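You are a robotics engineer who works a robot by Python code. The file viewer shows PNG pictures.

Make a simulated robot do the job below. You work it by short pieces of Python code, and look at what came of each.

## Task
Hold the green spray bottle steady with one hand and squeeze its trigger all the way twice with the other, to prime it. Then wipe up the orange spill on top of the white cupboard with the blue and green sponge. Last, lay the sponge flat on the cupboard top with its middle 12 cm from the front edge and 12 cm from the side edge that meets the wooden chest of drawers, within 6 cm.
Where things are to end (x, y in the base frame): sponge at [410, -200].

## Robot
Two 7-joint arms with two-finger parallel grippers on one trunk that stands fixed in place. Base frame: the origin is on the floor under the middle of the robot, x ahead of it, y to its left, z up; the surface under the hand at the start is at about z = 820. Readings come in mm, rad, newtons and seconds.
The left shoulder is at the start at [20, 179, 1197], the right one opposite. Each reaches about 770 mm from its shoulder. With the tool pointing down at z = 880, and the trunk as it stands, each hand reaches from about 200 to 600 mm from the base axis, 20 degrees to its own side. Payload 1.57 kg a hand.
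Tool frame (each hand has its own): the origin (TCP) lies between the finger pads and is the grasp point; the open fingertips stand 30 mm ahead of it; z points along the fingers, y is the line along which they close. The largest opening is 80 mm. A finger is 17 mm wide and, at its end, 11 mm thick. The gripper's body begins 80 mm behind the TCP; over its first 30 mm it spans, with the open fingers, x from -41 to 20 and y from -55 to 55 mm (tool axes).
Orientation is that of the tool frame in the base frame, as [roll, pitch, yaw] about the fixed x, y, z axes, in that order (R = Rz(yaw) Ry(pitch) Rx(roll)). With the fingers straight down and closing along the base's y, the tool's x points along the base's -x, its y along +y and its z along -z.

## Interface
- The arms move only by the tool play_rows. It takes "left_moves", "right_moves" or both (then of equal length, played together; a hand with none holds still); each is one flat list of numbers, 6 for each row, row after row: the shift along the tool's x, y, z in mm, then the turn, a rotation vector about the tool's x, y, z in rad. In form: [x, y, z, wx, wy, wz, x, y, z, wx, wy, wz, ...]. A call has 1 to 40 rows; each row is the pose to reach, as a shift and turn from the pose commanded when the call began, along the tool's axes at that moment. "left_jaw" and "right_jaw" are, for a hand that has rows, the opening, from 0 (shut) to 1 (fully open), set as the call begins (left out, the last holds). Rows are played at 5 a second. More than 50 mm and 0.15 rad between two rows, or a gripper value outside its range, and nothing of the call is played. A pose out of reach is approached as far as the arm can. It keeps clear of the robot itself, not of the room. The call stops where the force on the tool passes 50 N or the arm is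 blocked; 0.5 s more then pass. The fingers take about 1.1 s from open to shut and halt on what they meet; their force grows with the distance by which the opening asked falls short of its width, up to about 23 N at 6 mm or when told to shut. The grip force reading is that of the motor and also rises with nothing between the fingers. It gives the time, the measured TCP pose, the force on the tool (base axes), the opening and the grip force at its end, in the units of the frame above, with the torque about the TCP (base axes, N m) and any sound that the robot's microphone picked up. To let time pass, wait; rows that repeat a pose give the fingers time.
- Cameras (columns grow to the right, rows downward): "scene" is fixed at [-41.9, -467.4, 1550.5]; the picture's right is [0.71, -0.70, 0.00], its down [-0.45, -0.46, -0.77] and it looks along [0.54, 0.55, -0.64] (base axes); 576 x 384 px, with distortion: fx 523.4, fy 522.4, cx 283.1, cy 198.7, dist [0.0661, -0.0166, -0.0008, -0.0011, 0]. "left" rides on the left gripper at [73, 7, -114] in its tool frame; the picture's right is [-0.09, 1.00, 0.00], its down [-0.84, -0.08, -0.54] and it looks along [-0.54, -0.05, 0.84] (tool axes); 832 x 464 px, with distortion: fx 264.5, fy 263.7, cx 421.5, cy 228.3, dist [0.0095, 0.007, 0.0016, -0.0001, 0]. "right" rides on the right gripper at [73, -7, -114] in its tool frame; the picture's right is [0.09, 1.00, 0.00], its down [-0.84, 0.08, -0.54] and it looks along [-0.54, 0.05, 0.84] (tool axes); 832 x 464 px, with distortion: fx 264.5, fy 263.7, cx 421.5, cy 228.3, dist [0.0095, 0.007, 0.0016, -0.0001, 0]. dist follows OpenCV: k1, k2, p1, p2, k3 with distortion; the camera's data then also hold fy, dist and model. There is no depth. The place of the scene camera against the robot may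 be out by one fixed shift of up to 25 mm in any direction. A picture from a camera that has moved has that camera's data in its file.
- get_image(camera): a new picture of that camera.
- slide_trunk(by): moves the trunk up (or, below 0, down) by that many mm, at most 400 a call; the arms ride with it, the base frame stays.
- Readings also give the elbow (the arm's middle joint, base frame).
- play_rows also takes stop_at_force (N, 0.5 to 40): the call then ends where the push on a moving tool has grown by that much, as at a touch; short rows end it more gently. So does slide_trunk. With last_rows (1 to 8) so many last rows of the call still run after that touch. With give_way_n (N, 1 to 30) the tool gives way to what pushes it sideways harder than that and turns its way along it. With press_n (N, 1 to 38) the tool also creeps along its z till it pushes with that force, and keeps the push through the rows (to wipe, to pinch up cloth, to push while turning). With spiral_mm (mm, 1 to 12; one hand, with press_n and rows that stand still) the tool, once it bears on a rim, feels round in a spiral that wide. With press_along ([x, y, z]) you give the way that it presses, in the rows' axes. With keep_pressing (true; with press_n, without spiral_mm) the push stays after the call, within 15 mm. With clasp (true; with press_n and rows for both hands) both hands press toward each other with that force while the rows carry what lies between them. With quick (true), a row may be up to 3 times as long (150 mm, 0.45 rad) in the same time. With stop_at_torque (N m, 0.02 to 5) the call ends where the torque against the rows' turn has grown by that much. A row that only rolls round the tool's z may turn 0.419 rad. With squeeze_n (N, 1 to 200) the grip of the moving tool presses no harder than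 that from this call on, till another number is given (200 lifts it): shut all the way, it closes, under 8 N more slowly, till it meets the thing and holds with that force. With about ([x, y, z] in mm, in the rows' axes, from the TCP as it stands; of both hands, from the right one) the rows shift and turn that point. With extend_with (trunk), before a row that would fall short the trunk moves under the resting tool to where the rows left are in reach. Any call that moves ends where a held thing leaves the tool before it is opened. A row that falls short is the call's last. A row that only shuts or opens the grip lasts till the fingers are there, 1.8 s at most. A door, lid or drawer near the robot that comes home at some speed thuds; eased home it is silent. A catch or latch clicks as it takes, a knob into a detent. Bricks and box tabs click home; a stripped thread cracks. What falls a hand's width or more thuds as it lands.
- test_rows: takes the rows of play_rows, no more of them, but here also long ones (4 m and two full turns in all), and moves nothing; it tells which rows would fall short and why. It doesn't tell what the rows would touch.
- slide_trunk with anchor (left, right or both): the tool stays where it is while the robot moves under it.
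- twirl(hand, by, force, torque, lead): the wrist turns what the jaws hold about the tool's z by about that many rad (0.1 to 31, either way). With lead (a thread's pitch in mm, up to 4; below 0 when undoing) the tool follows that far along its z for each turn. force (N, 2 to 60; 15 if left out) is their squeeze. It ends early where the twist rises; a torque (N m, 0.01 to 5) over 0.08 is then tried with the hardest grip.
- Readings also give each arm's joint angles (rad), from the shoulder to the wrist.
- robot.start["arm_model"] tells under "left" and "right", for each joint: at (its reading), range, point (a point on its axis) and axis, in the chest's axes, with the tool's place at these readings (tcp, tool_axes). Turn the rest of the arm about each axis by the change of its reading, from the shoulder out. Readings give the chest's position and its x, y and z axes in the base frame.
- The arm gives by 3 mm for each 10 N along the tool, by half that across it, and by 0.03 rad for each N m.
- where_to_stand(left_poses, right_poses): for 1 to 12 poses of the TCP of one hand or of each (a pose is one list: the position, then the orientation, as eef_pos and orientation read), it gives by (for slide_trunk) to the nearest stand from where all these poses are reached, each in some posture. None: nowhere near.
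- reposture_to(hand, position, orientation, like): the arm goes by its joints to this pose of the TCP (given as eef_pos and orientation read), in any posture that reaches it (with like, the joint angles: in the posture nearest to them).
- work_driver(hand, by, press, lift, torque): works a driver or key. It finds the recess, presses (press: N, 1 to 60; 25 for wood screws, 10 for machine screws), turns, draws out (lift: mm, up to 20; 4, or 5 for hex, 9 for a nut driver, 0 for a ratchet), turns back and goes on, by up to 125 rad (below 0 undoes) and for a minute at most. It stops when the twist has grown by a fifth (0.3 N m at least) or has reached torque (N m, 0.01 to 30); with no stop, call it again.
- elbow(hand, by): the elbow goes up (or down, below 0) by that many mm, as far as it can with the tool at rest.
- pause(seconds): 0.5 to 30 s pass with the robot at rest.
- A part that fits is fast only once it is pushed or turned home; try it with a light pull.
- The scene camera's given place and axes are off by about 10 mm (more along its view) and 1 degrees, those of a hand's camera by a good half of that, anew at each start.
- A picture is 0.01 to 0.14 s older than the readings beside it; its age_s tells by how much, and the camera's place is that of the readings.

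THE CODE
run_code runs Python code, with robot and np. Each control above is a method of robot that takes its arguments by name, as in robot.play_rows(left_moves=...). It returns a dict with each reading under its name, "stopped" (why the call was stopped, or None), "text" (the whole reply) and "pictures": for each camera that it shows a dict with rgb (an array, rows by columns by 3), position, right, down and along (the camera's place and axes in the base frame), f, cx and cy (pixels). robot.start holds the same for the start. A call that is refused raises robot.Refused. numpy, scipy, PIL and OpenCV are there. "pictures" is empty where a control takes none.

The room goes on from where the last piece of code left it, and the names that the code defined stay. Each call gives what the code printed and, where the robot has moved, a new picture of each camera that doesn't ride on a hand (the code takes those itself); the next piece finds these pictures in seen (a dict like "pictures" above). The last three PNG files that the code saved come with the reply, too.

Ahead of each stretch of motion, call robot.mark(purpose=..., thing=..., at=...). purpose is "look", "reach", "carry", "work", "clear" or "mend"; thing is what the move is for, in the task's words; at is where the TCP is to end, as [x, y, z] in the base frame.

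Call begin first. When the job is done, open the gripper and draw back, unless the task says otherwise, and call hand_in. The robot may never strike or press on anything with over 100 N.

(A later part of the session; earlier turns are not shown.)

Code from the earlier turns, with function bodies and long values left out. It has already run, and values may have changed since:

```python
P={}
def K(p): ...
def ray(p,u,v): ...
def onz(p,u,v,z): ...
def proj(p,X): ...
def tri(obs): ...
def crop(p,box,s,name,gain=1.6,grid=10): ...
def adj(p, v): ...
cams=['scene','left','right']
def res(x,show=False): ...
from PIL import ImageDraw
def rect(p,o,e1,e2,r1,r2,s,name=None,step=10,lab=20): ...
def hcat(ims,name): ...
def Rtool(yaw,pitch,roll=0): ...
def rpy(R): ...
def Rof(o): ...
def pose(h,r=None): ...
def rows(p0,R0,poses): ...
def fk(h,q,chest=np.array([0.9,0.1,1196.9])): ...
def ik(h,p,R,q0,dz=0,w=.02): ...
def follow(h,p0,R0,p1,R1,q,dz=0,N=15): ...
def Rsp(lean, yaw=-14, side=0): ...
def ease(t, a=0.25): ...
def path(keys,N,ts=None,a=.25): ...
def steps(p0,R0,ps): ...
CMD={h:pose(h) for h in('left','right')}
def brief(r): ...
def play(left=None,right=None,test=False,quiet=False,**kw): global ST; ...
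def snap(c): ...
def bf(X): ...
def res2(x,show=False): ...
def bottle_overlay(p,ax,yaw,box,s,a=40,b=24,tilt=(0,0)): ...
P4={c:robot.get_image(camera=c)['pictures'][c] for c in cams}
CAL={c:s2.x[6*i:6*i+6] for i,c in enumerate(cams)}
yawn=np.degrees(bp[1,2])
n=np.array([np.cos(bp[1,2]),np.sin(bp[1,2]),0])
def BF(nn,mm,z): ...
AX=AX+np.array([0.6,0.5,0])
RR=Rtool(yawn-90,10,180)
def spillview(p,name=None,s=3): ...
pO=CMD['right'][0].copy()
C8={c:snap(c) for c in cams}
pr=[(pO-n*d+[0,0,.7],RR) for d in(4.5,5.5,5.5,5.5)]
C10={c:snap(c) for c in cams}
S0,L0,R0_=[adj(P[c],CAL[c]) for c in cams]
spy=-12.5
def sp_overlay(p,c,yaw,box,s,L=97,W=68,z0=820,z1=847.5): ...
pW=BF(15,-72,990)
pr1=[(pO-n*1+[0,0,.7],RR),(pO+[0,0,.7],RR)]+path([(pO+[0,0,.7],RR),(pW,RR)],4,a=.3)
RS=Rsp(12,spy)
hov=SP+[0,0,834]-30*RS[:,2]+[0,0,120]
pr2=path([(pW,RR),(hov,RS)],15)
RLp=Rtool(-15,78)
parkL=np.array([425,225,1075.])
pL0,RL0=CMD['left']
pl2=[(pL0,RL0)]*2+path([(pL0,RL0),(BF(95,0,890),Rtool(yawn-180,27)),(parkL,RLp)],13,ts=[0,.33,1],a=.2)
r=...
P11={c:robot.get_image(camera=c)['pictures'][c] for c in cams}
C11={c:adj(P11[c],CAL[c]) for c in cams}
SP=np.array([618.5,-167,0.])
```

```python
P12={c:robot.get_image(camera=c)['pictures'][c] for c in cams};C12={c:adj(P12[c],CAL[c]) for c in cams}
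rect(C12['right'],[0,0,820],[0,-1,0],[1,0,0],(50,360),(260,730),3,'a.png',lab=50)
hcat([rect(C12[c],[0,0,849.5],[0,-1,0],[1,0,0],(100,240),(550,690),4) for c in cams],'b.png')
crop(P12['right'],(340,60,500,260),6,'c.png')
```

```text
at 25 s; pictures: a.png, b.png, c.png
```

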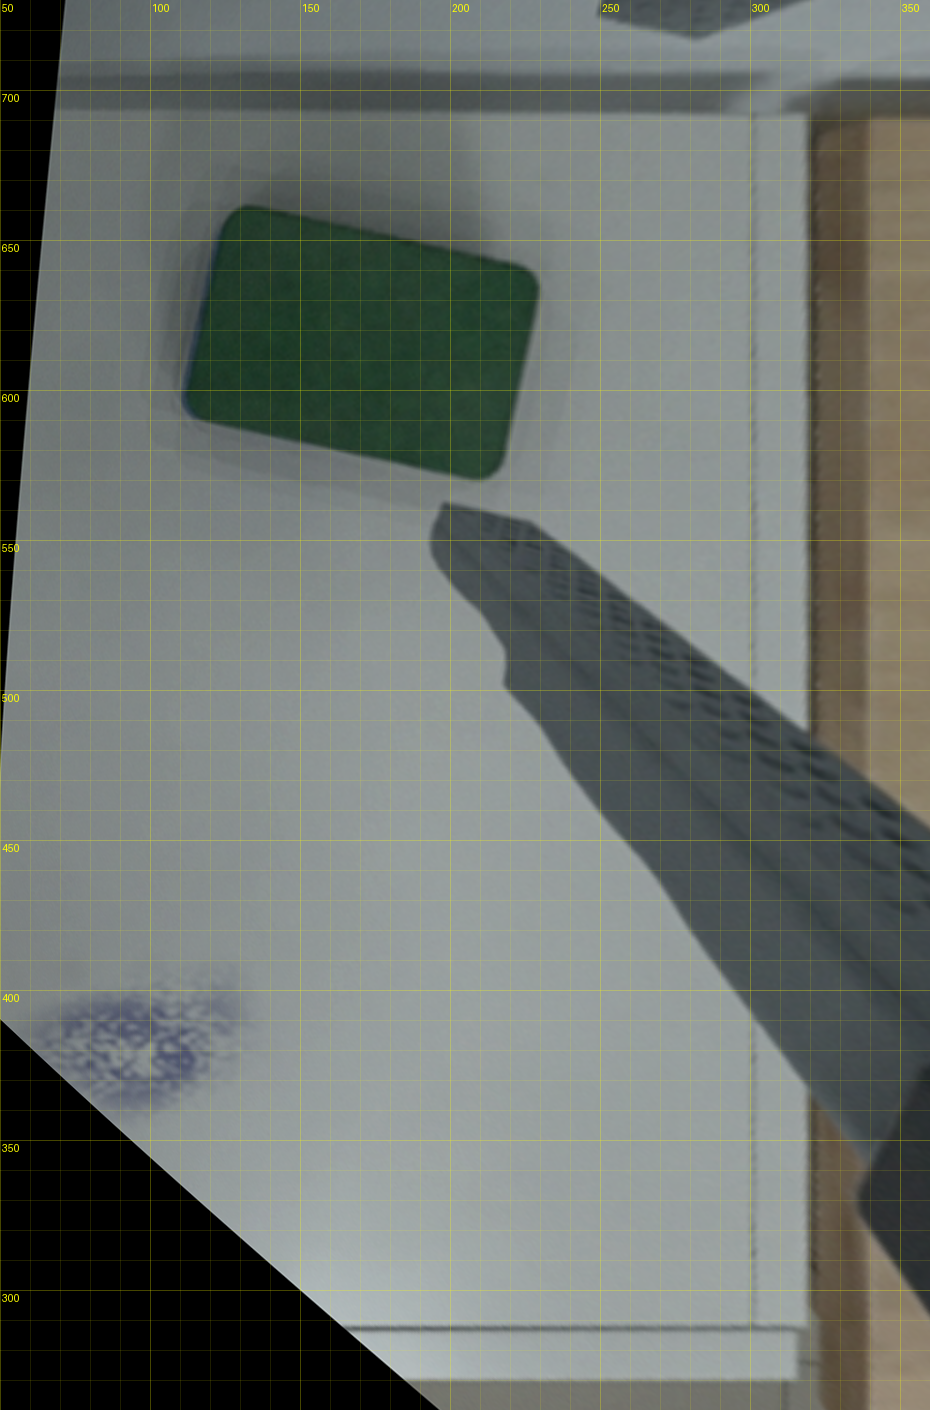

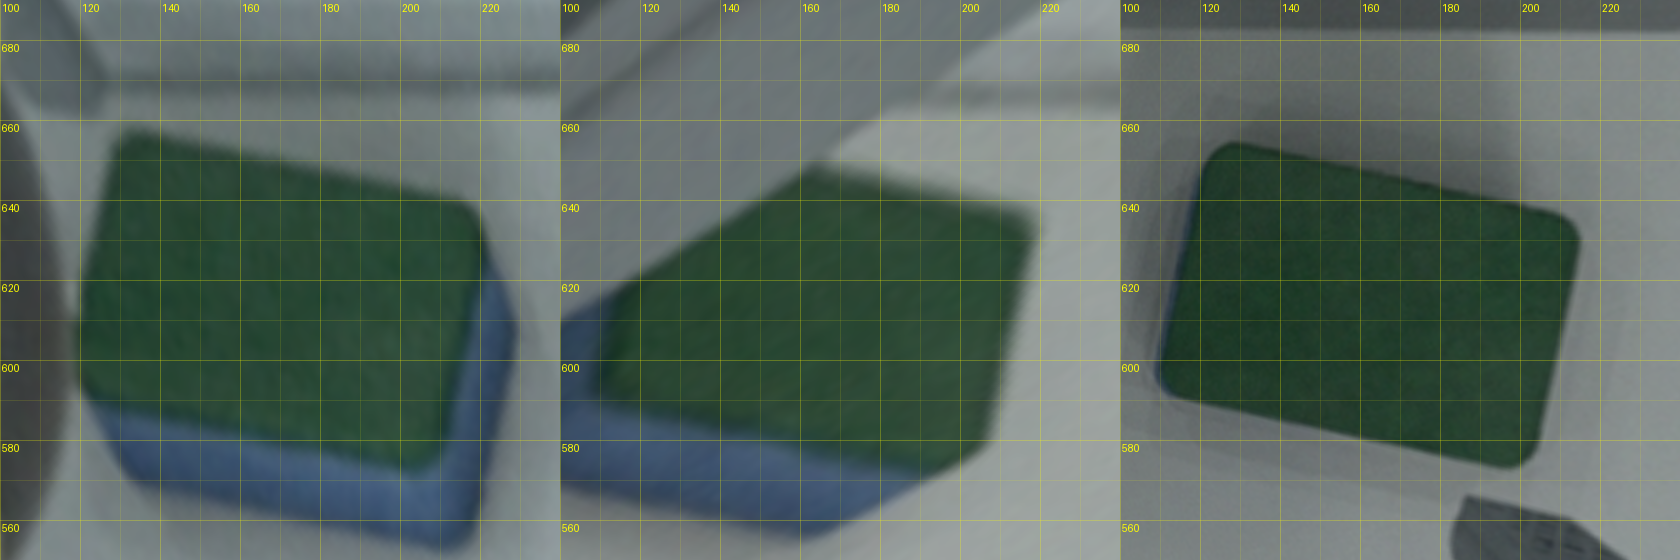

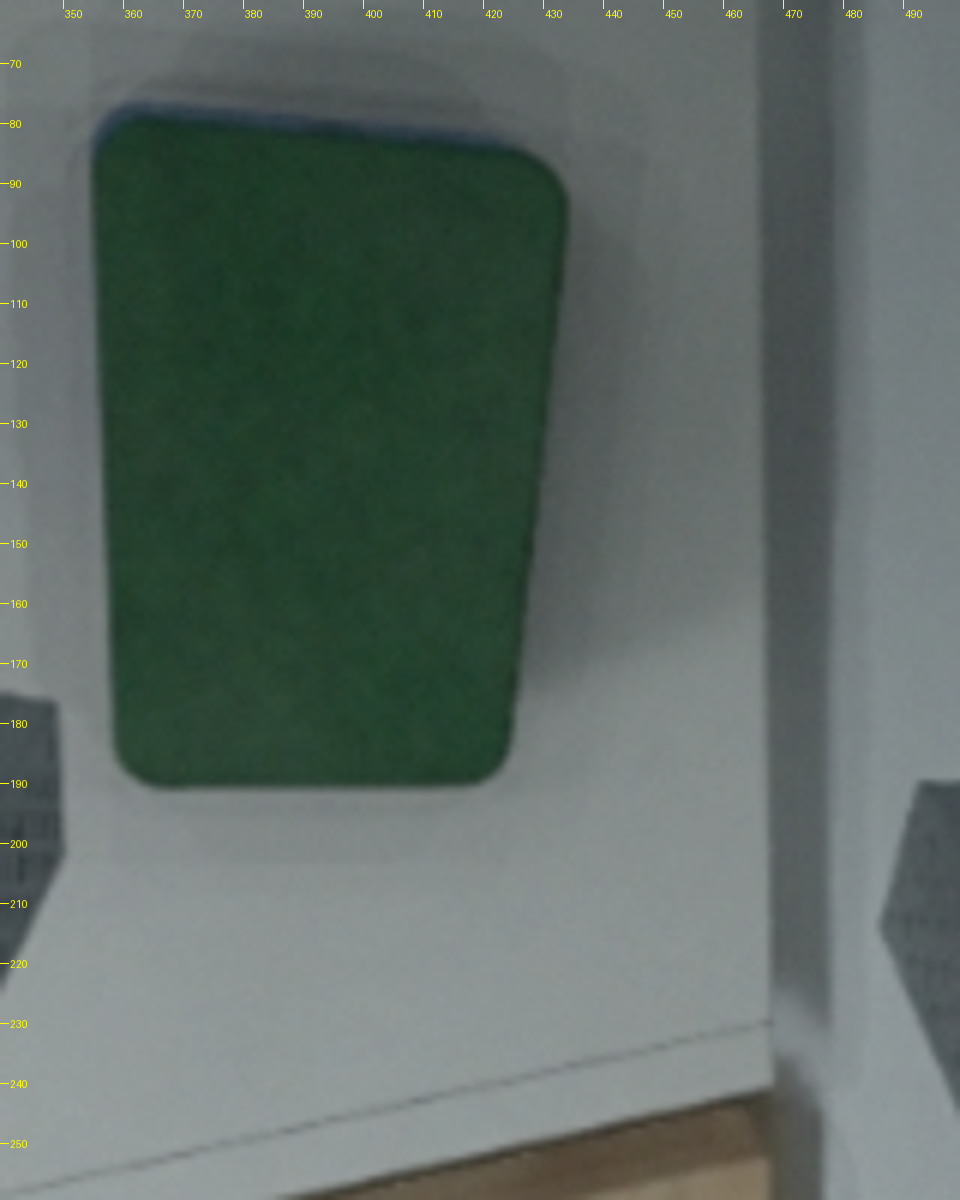

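```python
SP=np.array([614,-163.3,0.]);spy=-12.3
robot.mark(purpose="reach",thing="blue and green sponge",at=[float(v) for v in hov-[0,0,85]])
r=robot.slide_trunk(by=-85);ST=r;brief(r)
for h in('left','right'): CMD[h]=(CMD[h][0]-[0,0,85],CMD[h][1]);print(h,CMD[h][0])
P13={c:robot.get_image(camera=c)['pictures'][c] for c in cams};C13={c:adj(P13[c],CAL[c]) for c in cams}
sp_overlay(C13['right'],SP,spy,(250,50,600,350),4,95,65,820,849.5).save('a.png')
a_=np.array([np.cos(np.radians(spy)),np.sin(np.radians(spy)),0]);b_=np.array([-a_[1],a_[0],0])
rect(C13['right'],SP+[0,0,849.5],a_,b_,(-60,60),(-70,70),6,'b.png')
```

```text
t 26.4 stopped None
left [425.2, 225.4, 991.9] [3.14, 0.213, 2.881] F [0.2, -0.2, 0.9] M [-0.02, -0.04, 0.04] w 80.2 g 0.1 q [1.264, 0.932, -0.86, 1.881, -1.742, 1.885, -2.58] el [206.7, 399.9, 1068.4]
right [611.5, -165.8, 898.3] [2.931, -0.004, 1.351] F [-0.6, 0.7, 0.0] M [0.01, -0.02, 0.02] w 79.9 g 0.0 q [1.555, 0.272, -1.56, 0.651, -1.702, 1.388, -0.96] el [307.8, -224.9, 1107.1]
chest [-1.0, -0.8, 1111.3] []
left [425. 225. 990.]
right [ 611.41  -165.65   898.344]
at 26 s; pictures: scene, a.png, b.png
```

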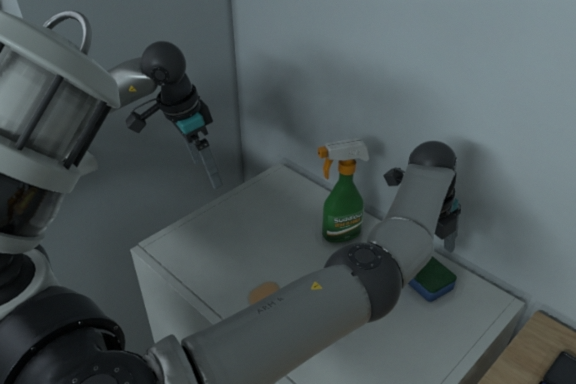

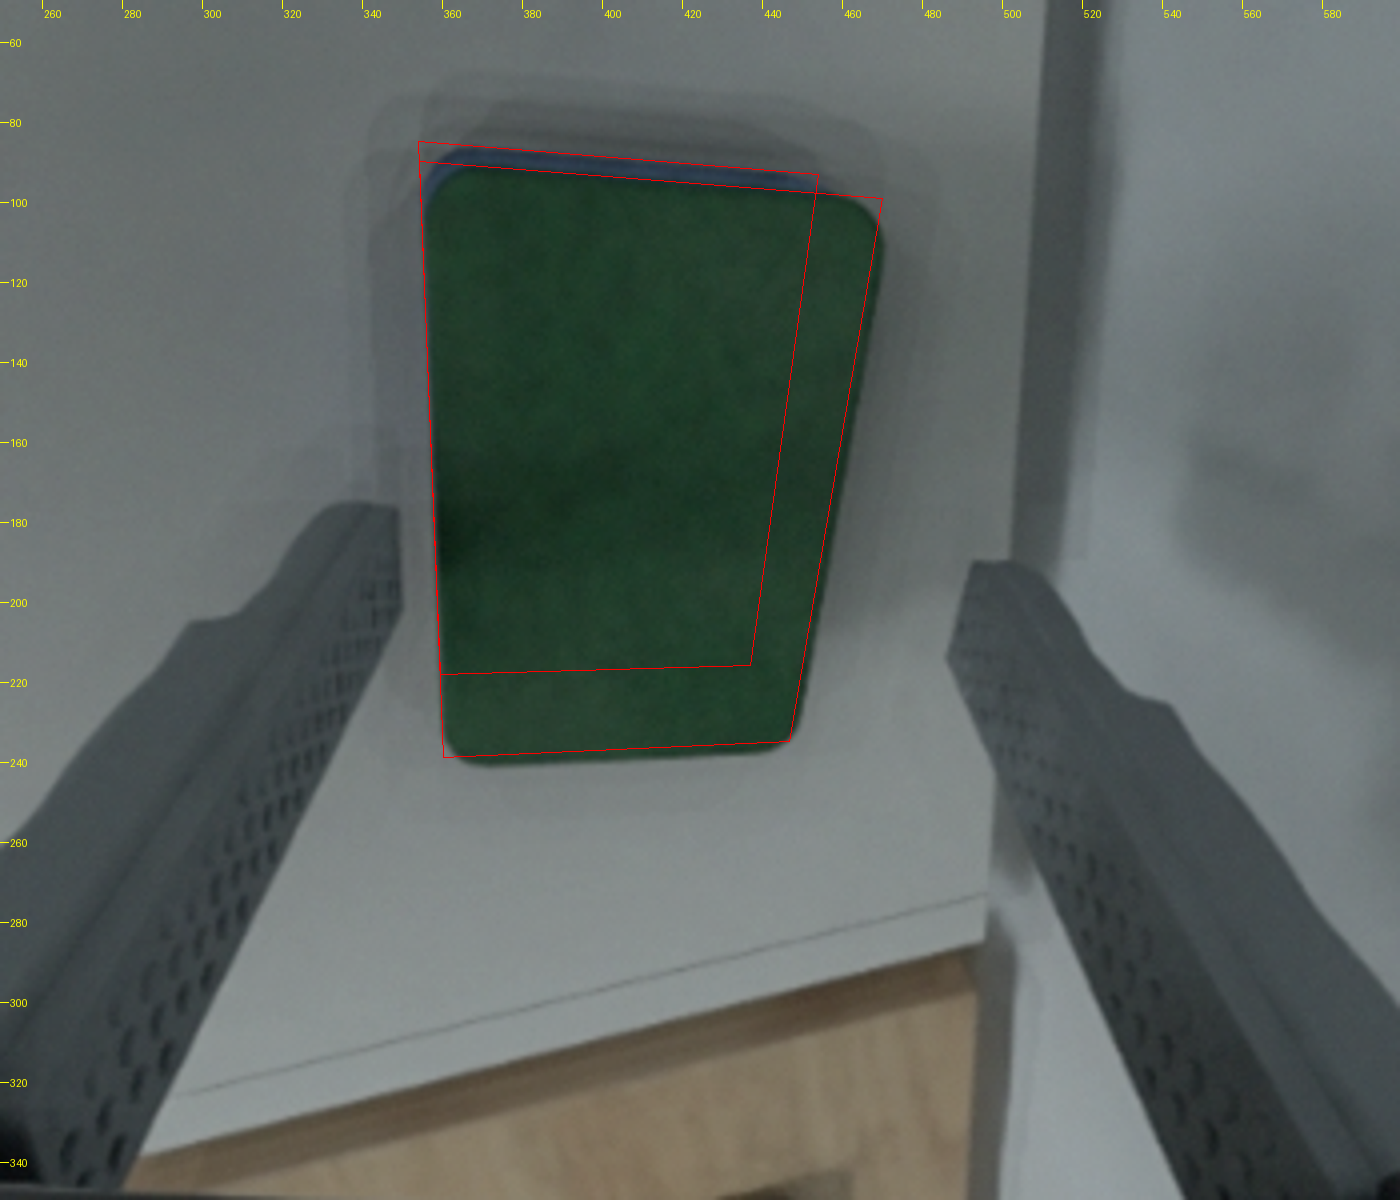

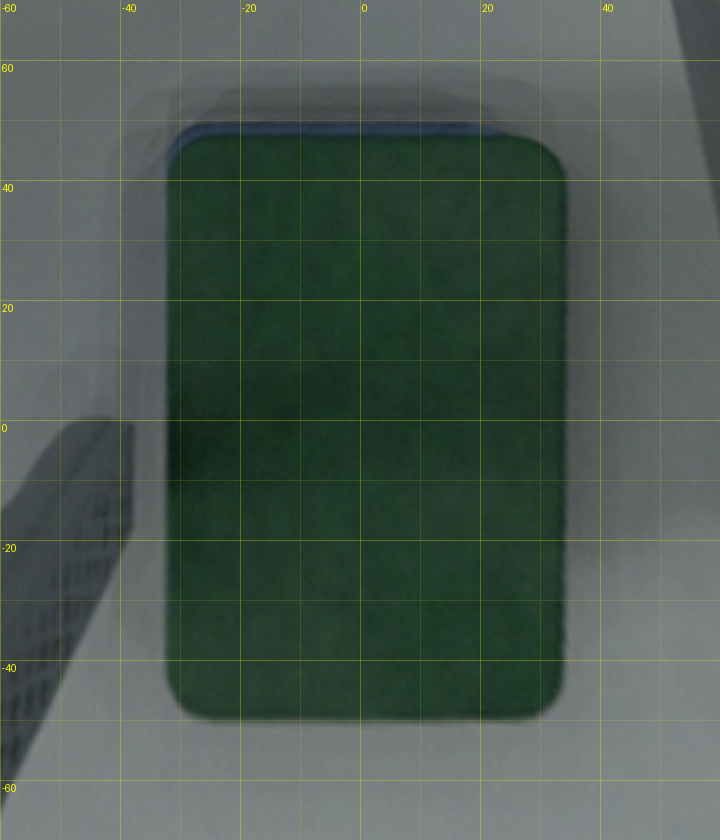

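```python
SP=SP+1*a_-1*b_
def tipP(a,z,lean,yaw=spy):
    R=Rsp(lean,yaw);return (SP+a*a_+[0,0,z]-30*R[:,2],R)
seq=[(2.5,863,11.8),(1.2,851,11.4),(1,840,11),(0,834,10.8),(-6,833,9.6),(-17,832,7.3),(-30,831,4.7),(-42,830,2.3),(-51,829.3,.6),(-54,829,0)]
pr=[tipP(*s) for s in seq]
q=np.array(ST['right_joint angles'])
for p,R in pr:
    q,e,er,J=ik('right',p,R,q,-85,w=.005)
    f=lambda y:np.round([(p+R@[0,y,30]-SP)@a_,(p+R@[0,y,30])[2]],1)
    print(f(-50),f(-40),f(40),round(q[3],2),round(e,1))
play(right=pr,test=True)
```

```text
[-46.4 852.8] [-36.7 854.8] [ 41.7 871.2] 0.65 0.0
[-47.8 841.1] [-38.  843.1] [ 40.4 858.9] 0.63 0.0
[-48.1 830.5] [-38.3 832.4] [ 40.3 847.6] 0.6 0.0
[-49.1 824.6] [-39.3 826.5] [ 39.3 841.5] 0.59 0.0
[-55.3 824.7] [-45.4 826.3] [ 33.4 839.7] 0.61 0.0
[-66.6 825.6] [-56.7 826.9] [ 22.7 837.1] 0.64 0.0
[-79.8 826.9] [-69.9 827.7] [  9.9 834.3] 0.67 0.0
[-92. 828.] [-82.  828.4] [ -2.  831.6] 0.7 0.0
[-101.   828.8] [-91.  828.9] [-11.  829.7] 0.72 0.0
[-104.  829.] [-94. 829.] [-14. 829.] 0.73 0.0
[array([12.008,  0.045])] every row is in reach
at 26 s; pictures: scene
```

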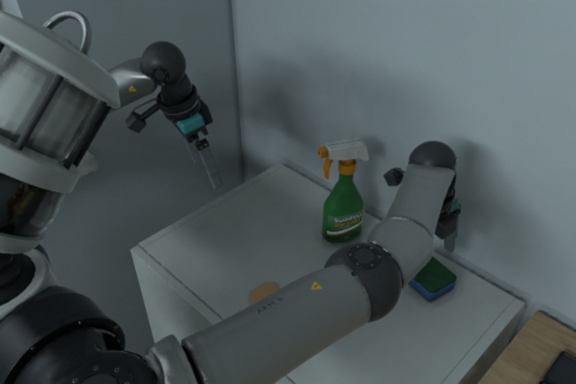

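```python
robot.mark(purpose="reach",thing="blue and green sponge",at=[float(v) for v in pr[-1][0]])
r=play(right=pr,stop_at_force=12)
P14={c:robot.get_image(camera=c)['pictures'][c] for c in cams};C14={c:adj(P14[c],CAL[c]) for c in cams}
crop(P14['right'],(200,50,650,400),3,'a.png',grid=20)
crop(P14['left'],(100,150,400,400),4,'b.png',grid=20)
```

```text
t 30.2 stopped None
left [425.7, 225.9, 991.0] [3.14, 0.213, 2.881] F [0.3, 0.2, 0.4] M [0.0, 0.02, 0.03] w 80.2 g 0.0 q [1.262, 0.934, -0.862, 1.881, -1.744, 1.885, -2.58] el [206.7, 399.9, 1068.4]
right [562.4, -156.7, 858.6] [3.14, -0.001, 1.356] F [-0.2, -0.3, 0.1] M [-0.01, 0.02, 0.01] w 79.9 g 0.1 q [1.484, 0.3, -1.548, 0.721, -1.623, 1.504, -0.935] el [303.3, -240.7, 1085.7]
chest [-0.9, -0.9, 1111.3] ["right joints allow a turn about the tool's z of: [3.84, -1.92]"]
at 30 s; pictures: scene, a.png, b.png
```

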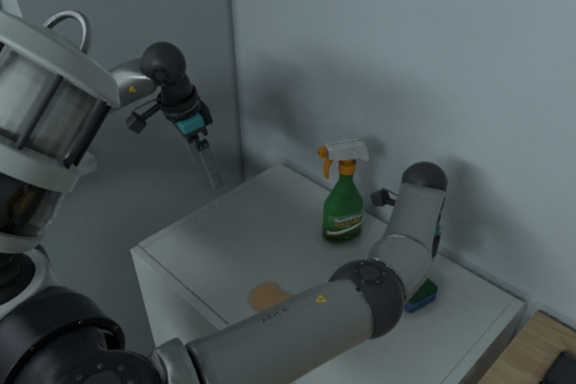

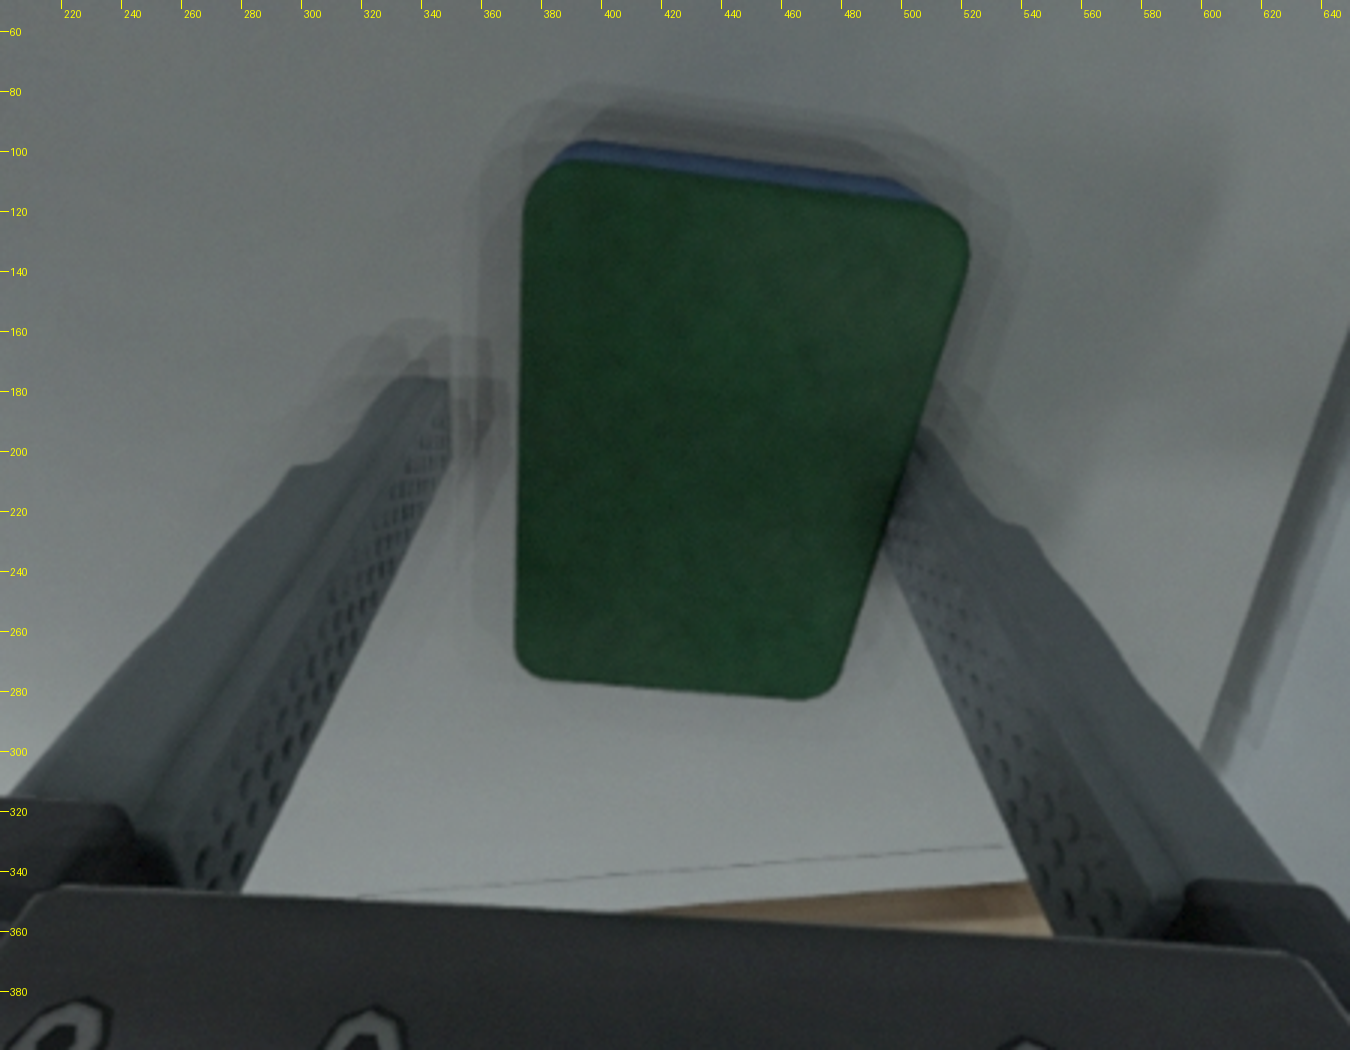

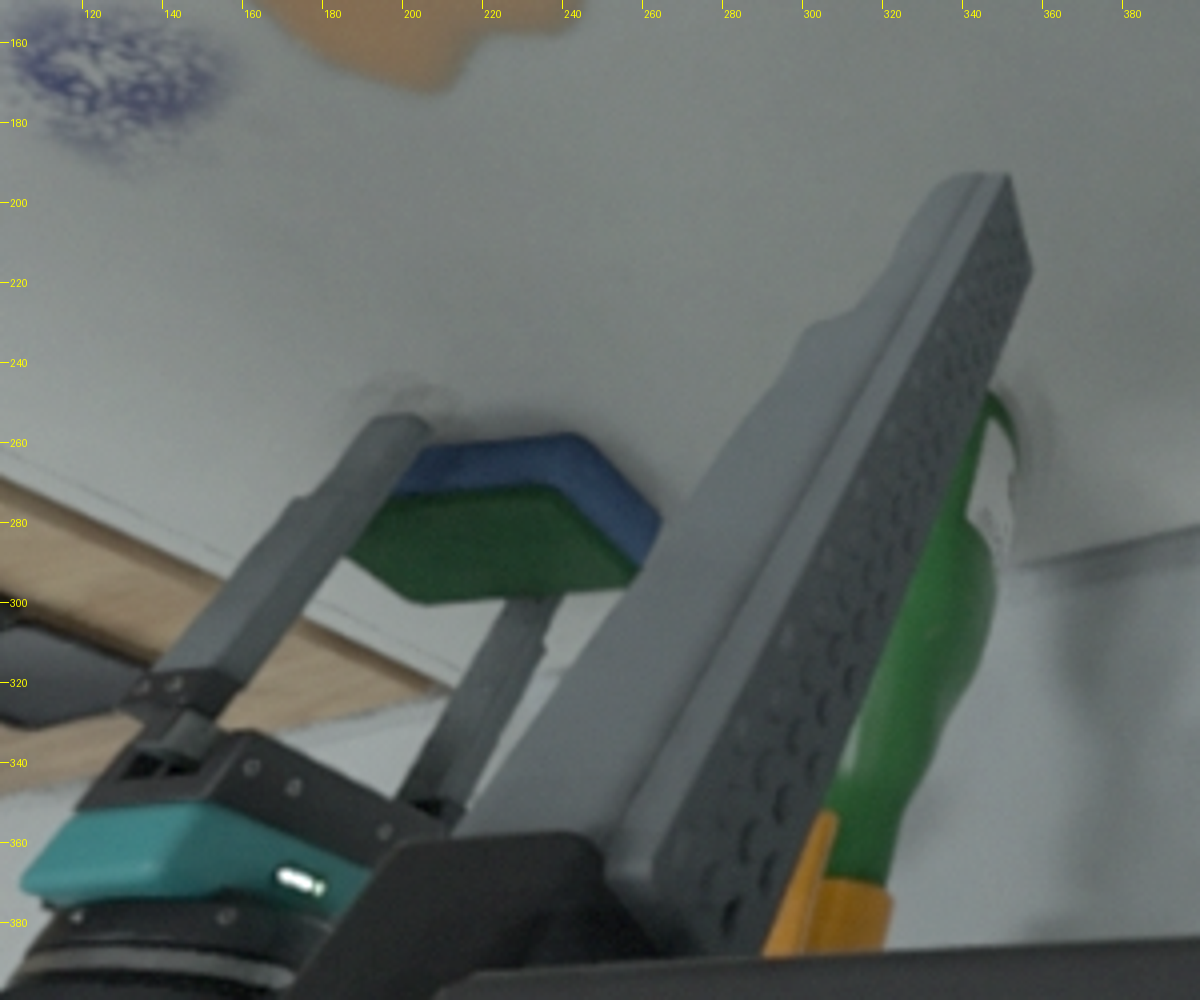

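```python
robot.mark(purpose="reach",thing="blue and green sponge",at=[float(v) for v in CMD['right'][0]])
r=play(right=[CMD['right']],right_jaw=0.0,squeeze_n=15)
P15={c:robot.get_image(camera=c)['pictures'][c] for c in cams};C15={c:adj(P15[c],CAL[c]) for c in cams}
p,R=pose('right')
rect(C15['right'],[p[0],p[1],850],a_,b_,(-60,60),(-70,70),6,'b.png')
RW=Rsp(0,0);p0,R0=CMD['right']
W0=np.array([326,0.5,860.5])
pr=path([(p0,R0),(p0+[-18,12,28],R0),(np.array([440,-80,897]),Rsp(0,-6)),(W0+[10,-8,26],RW),(W0,RW)],13,ts=[0,.17,.5,.82,1],a=.2)
print([q[0].round() for q in pr])
play(right=pr,test=True)
```

```text
t 32.9 stopped None
left [425.7, 226.1, 991.0] [3.14, 0.213, 2.881] F [0.1, 0.1, -0.1] M [0.0, 0.02, 0.01] w 80.2 g 0.0 q [1.262, 0.934, -0.862, 1.881, -1.744, 1.885, -2.58] el [206.7, 399.9, 1068.4]
right [561.1, -154.2, 858.0] [-3.14, 0.003, 1.357] F [0.5, 0.4, 1.6] M [-0.02, -0.01, -0.01] w 34.9 g 9.3 q [1.485, 0.297, -1.55, 0.716, -1.623, 1.51, -0.937] el [305.7, -235.8, 1086.4]
chest [-0.9, -0.8, 1111.3] ["right joints allow a turn about the tool's z of: [3.84, -1.92]"]
[array([ 561., -152.,  863.]), array([ 557., -149.,  874.]), array([ 545., -142.,  887.]), array([ 524., -129.,  891.]), array([ 492., -111.,  895.]), array([456., -90., 897.]), array([423., -69., 897.]), array([385., -43., 895.]), array([351., -19., 891.]), array([335.,  -6., 885.]), array([328.,  -1., 874.]), array([326.,   0., 864.]), array([326.,   0., 860.])]
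[array([46.367,  0.032])] every row is in reach
at 33 s; pictures: scene, b.png
```

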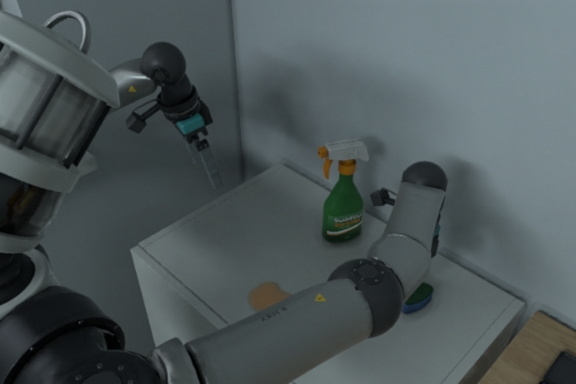

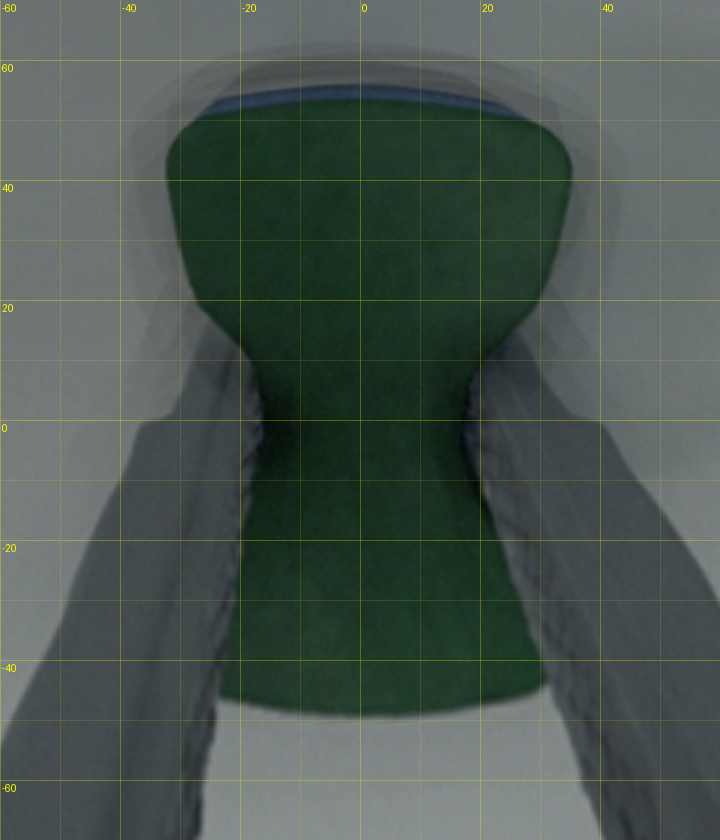

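```python
robot.mark(purpose="carry",thing="blue and green sponge",at=[float(v) for v in W0])
r=play(right=pr,right_jaw=0.55)
P16={c:robot.get_image(camera=c)['pictures'][c] for c in cams};C16={c:adj(P16[c],CAL[c]) for c in cams}
crop(P16['right'],(150,0,750,400),2,'a.png',grid=50)
crop(P16['left'],(0,0,400,260),4,'b.png',grid=20)
hcat([spillview(C16['right']),spillview(C16['left'])],'c.png')
```

```text
t 36.3 stopped None
left [425.8, 226.1, 990.9] [3.14, 0.211, 2.881] F [-0.1, 0.1, 0.5] M [0.0, -0.03, 0.0] w 80.2 g 0.1 q [1.262, 0.934, -0.862, 1.881, -1.744, 1.885, -2.58] el [206.7, 399.9, 1068.4]
right [323.5, 1.2, 859.7] [-3.138, 0.001, 1.571] F [-0.6, 1.0, -0.1] M [-0.01, 0.06, 0.02] w 45.7 g 5.5 q [1.452, 0.405, -1.585, 1.974, -1.693, 1.56, 0.002] el [295.9, -266.3, 1078.0]
chest [-0.8, -0.8, 1111.3] ["right joints allow a turn about the tool's z of: [3.142, -2.967]"]
at 36 s; pictures: scene, a.png, b.png, c.png
```

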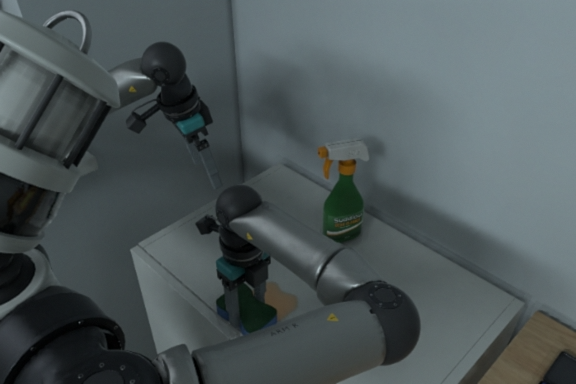

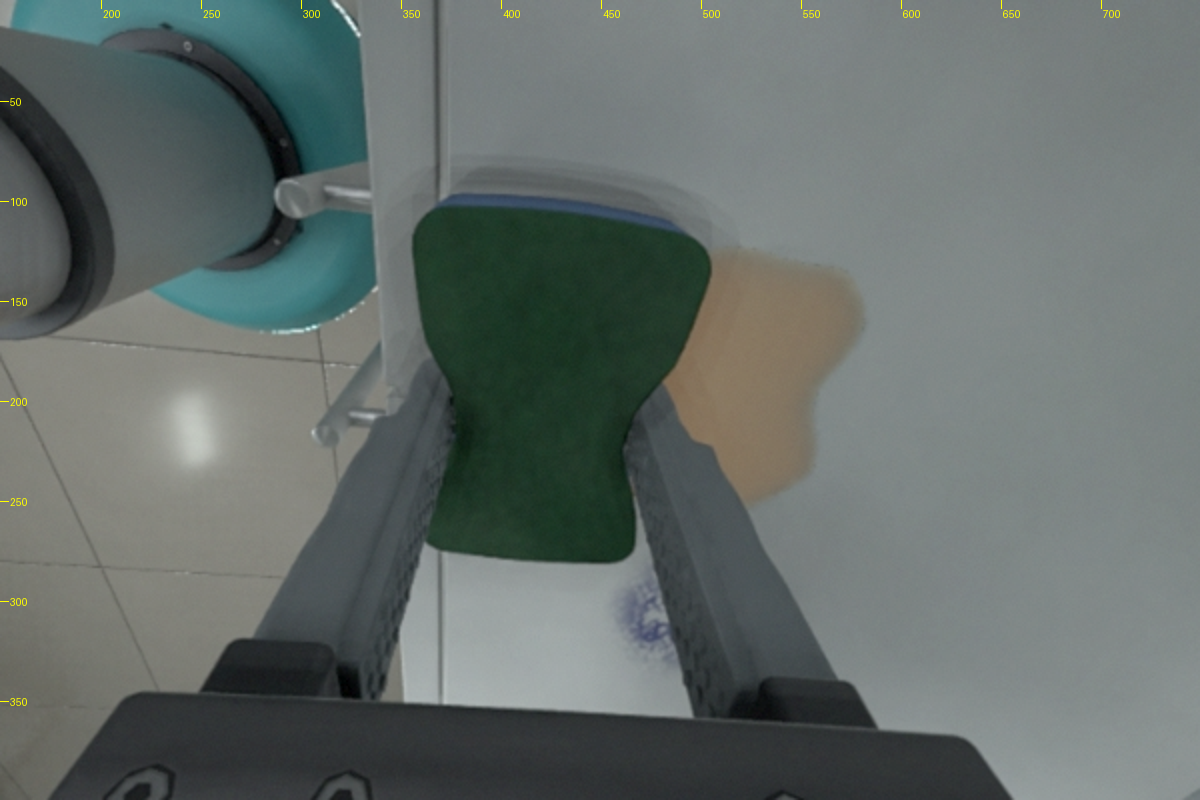

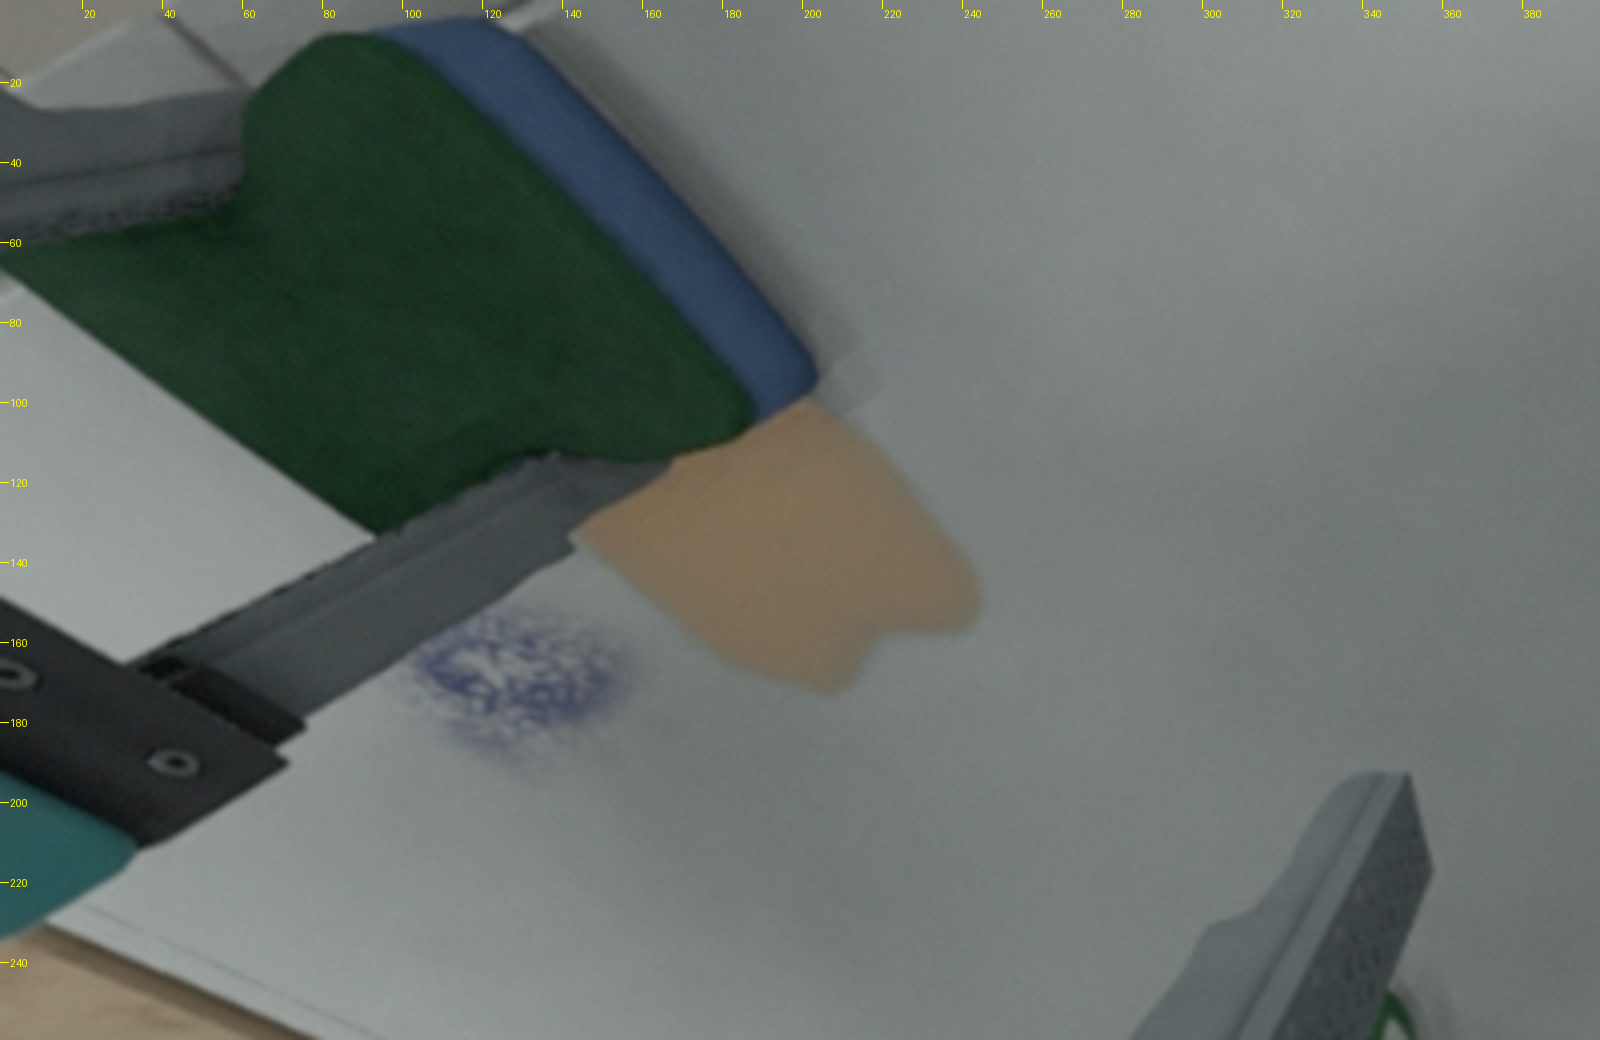

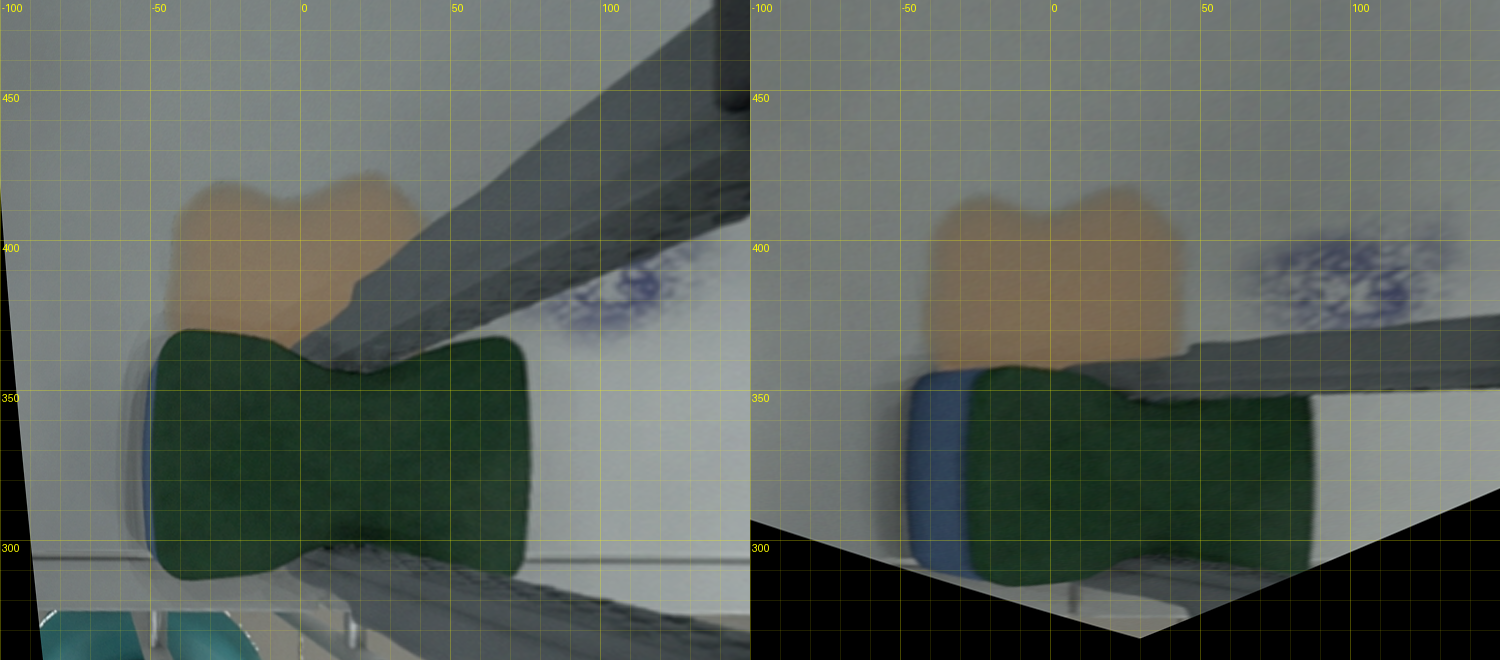

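```python
p0,R0=CMD['right']
pr=[(np.array([326+x,-0.5,p0[2]]),RW) for x in np.r_[0,ease(np.arange(1,20)/19,.12)*128]]
robot.mark(purpose="work",thing="orange spill",at=[454.,-0.5,856.])
r=play(right=pr,press_n=4)
def look():
    Pq={c:robot.get_image(camera=c)['pictures'][c] for c in cams};return {c:adj(Pq[c],CAL[c]) for c in cams}
def wide(p,name=None,s=2.4): return rect(p,[0,0,820],[0,-1,0],[1,0,0],(-110,150),(270,540),s,name,step=50,lab=50)
C17=look()
crop(C17['right'],(0,0,700,400),2,'a.png',grid=50)
crop(C17['left'],(0,0,400,300),4,'b.png',grid=20)
hcat([wide(C17[c]) for c in cams],'c.png')
```

```text
t 40.6 stopped None
left [425.3, 226.0, 991.2] [3.14, 0.213, 2.881] F [0.3, 0.2, -0.7] M [-0.02, 0.0, 0.0] w 80.2 g 0.1 q [1.262, 0.934, -0.862, 1.881, -1.744, 1.885, -2.58] el [206.7, 399.9, 1068.4]
right [450.7, -0.5, 856.2] [-3.133, 0.003, 1.571] F [-1.8, -0.4, 4.6] M [0.02, 0.14, 0.01] w 45.8 g 6.2 q [1.463, 0.26, -1.564, 1.36, -1.663, 1.532, -0.469] el [307.5, -226.2, 1081.4]
chest [-1.3, -0.8, 1111.3] ["right joints allow a turn about the tool's z of: [3.491, -2.443]"]
at 41 s; pictures: scene, a.png, b.png, c.png
```

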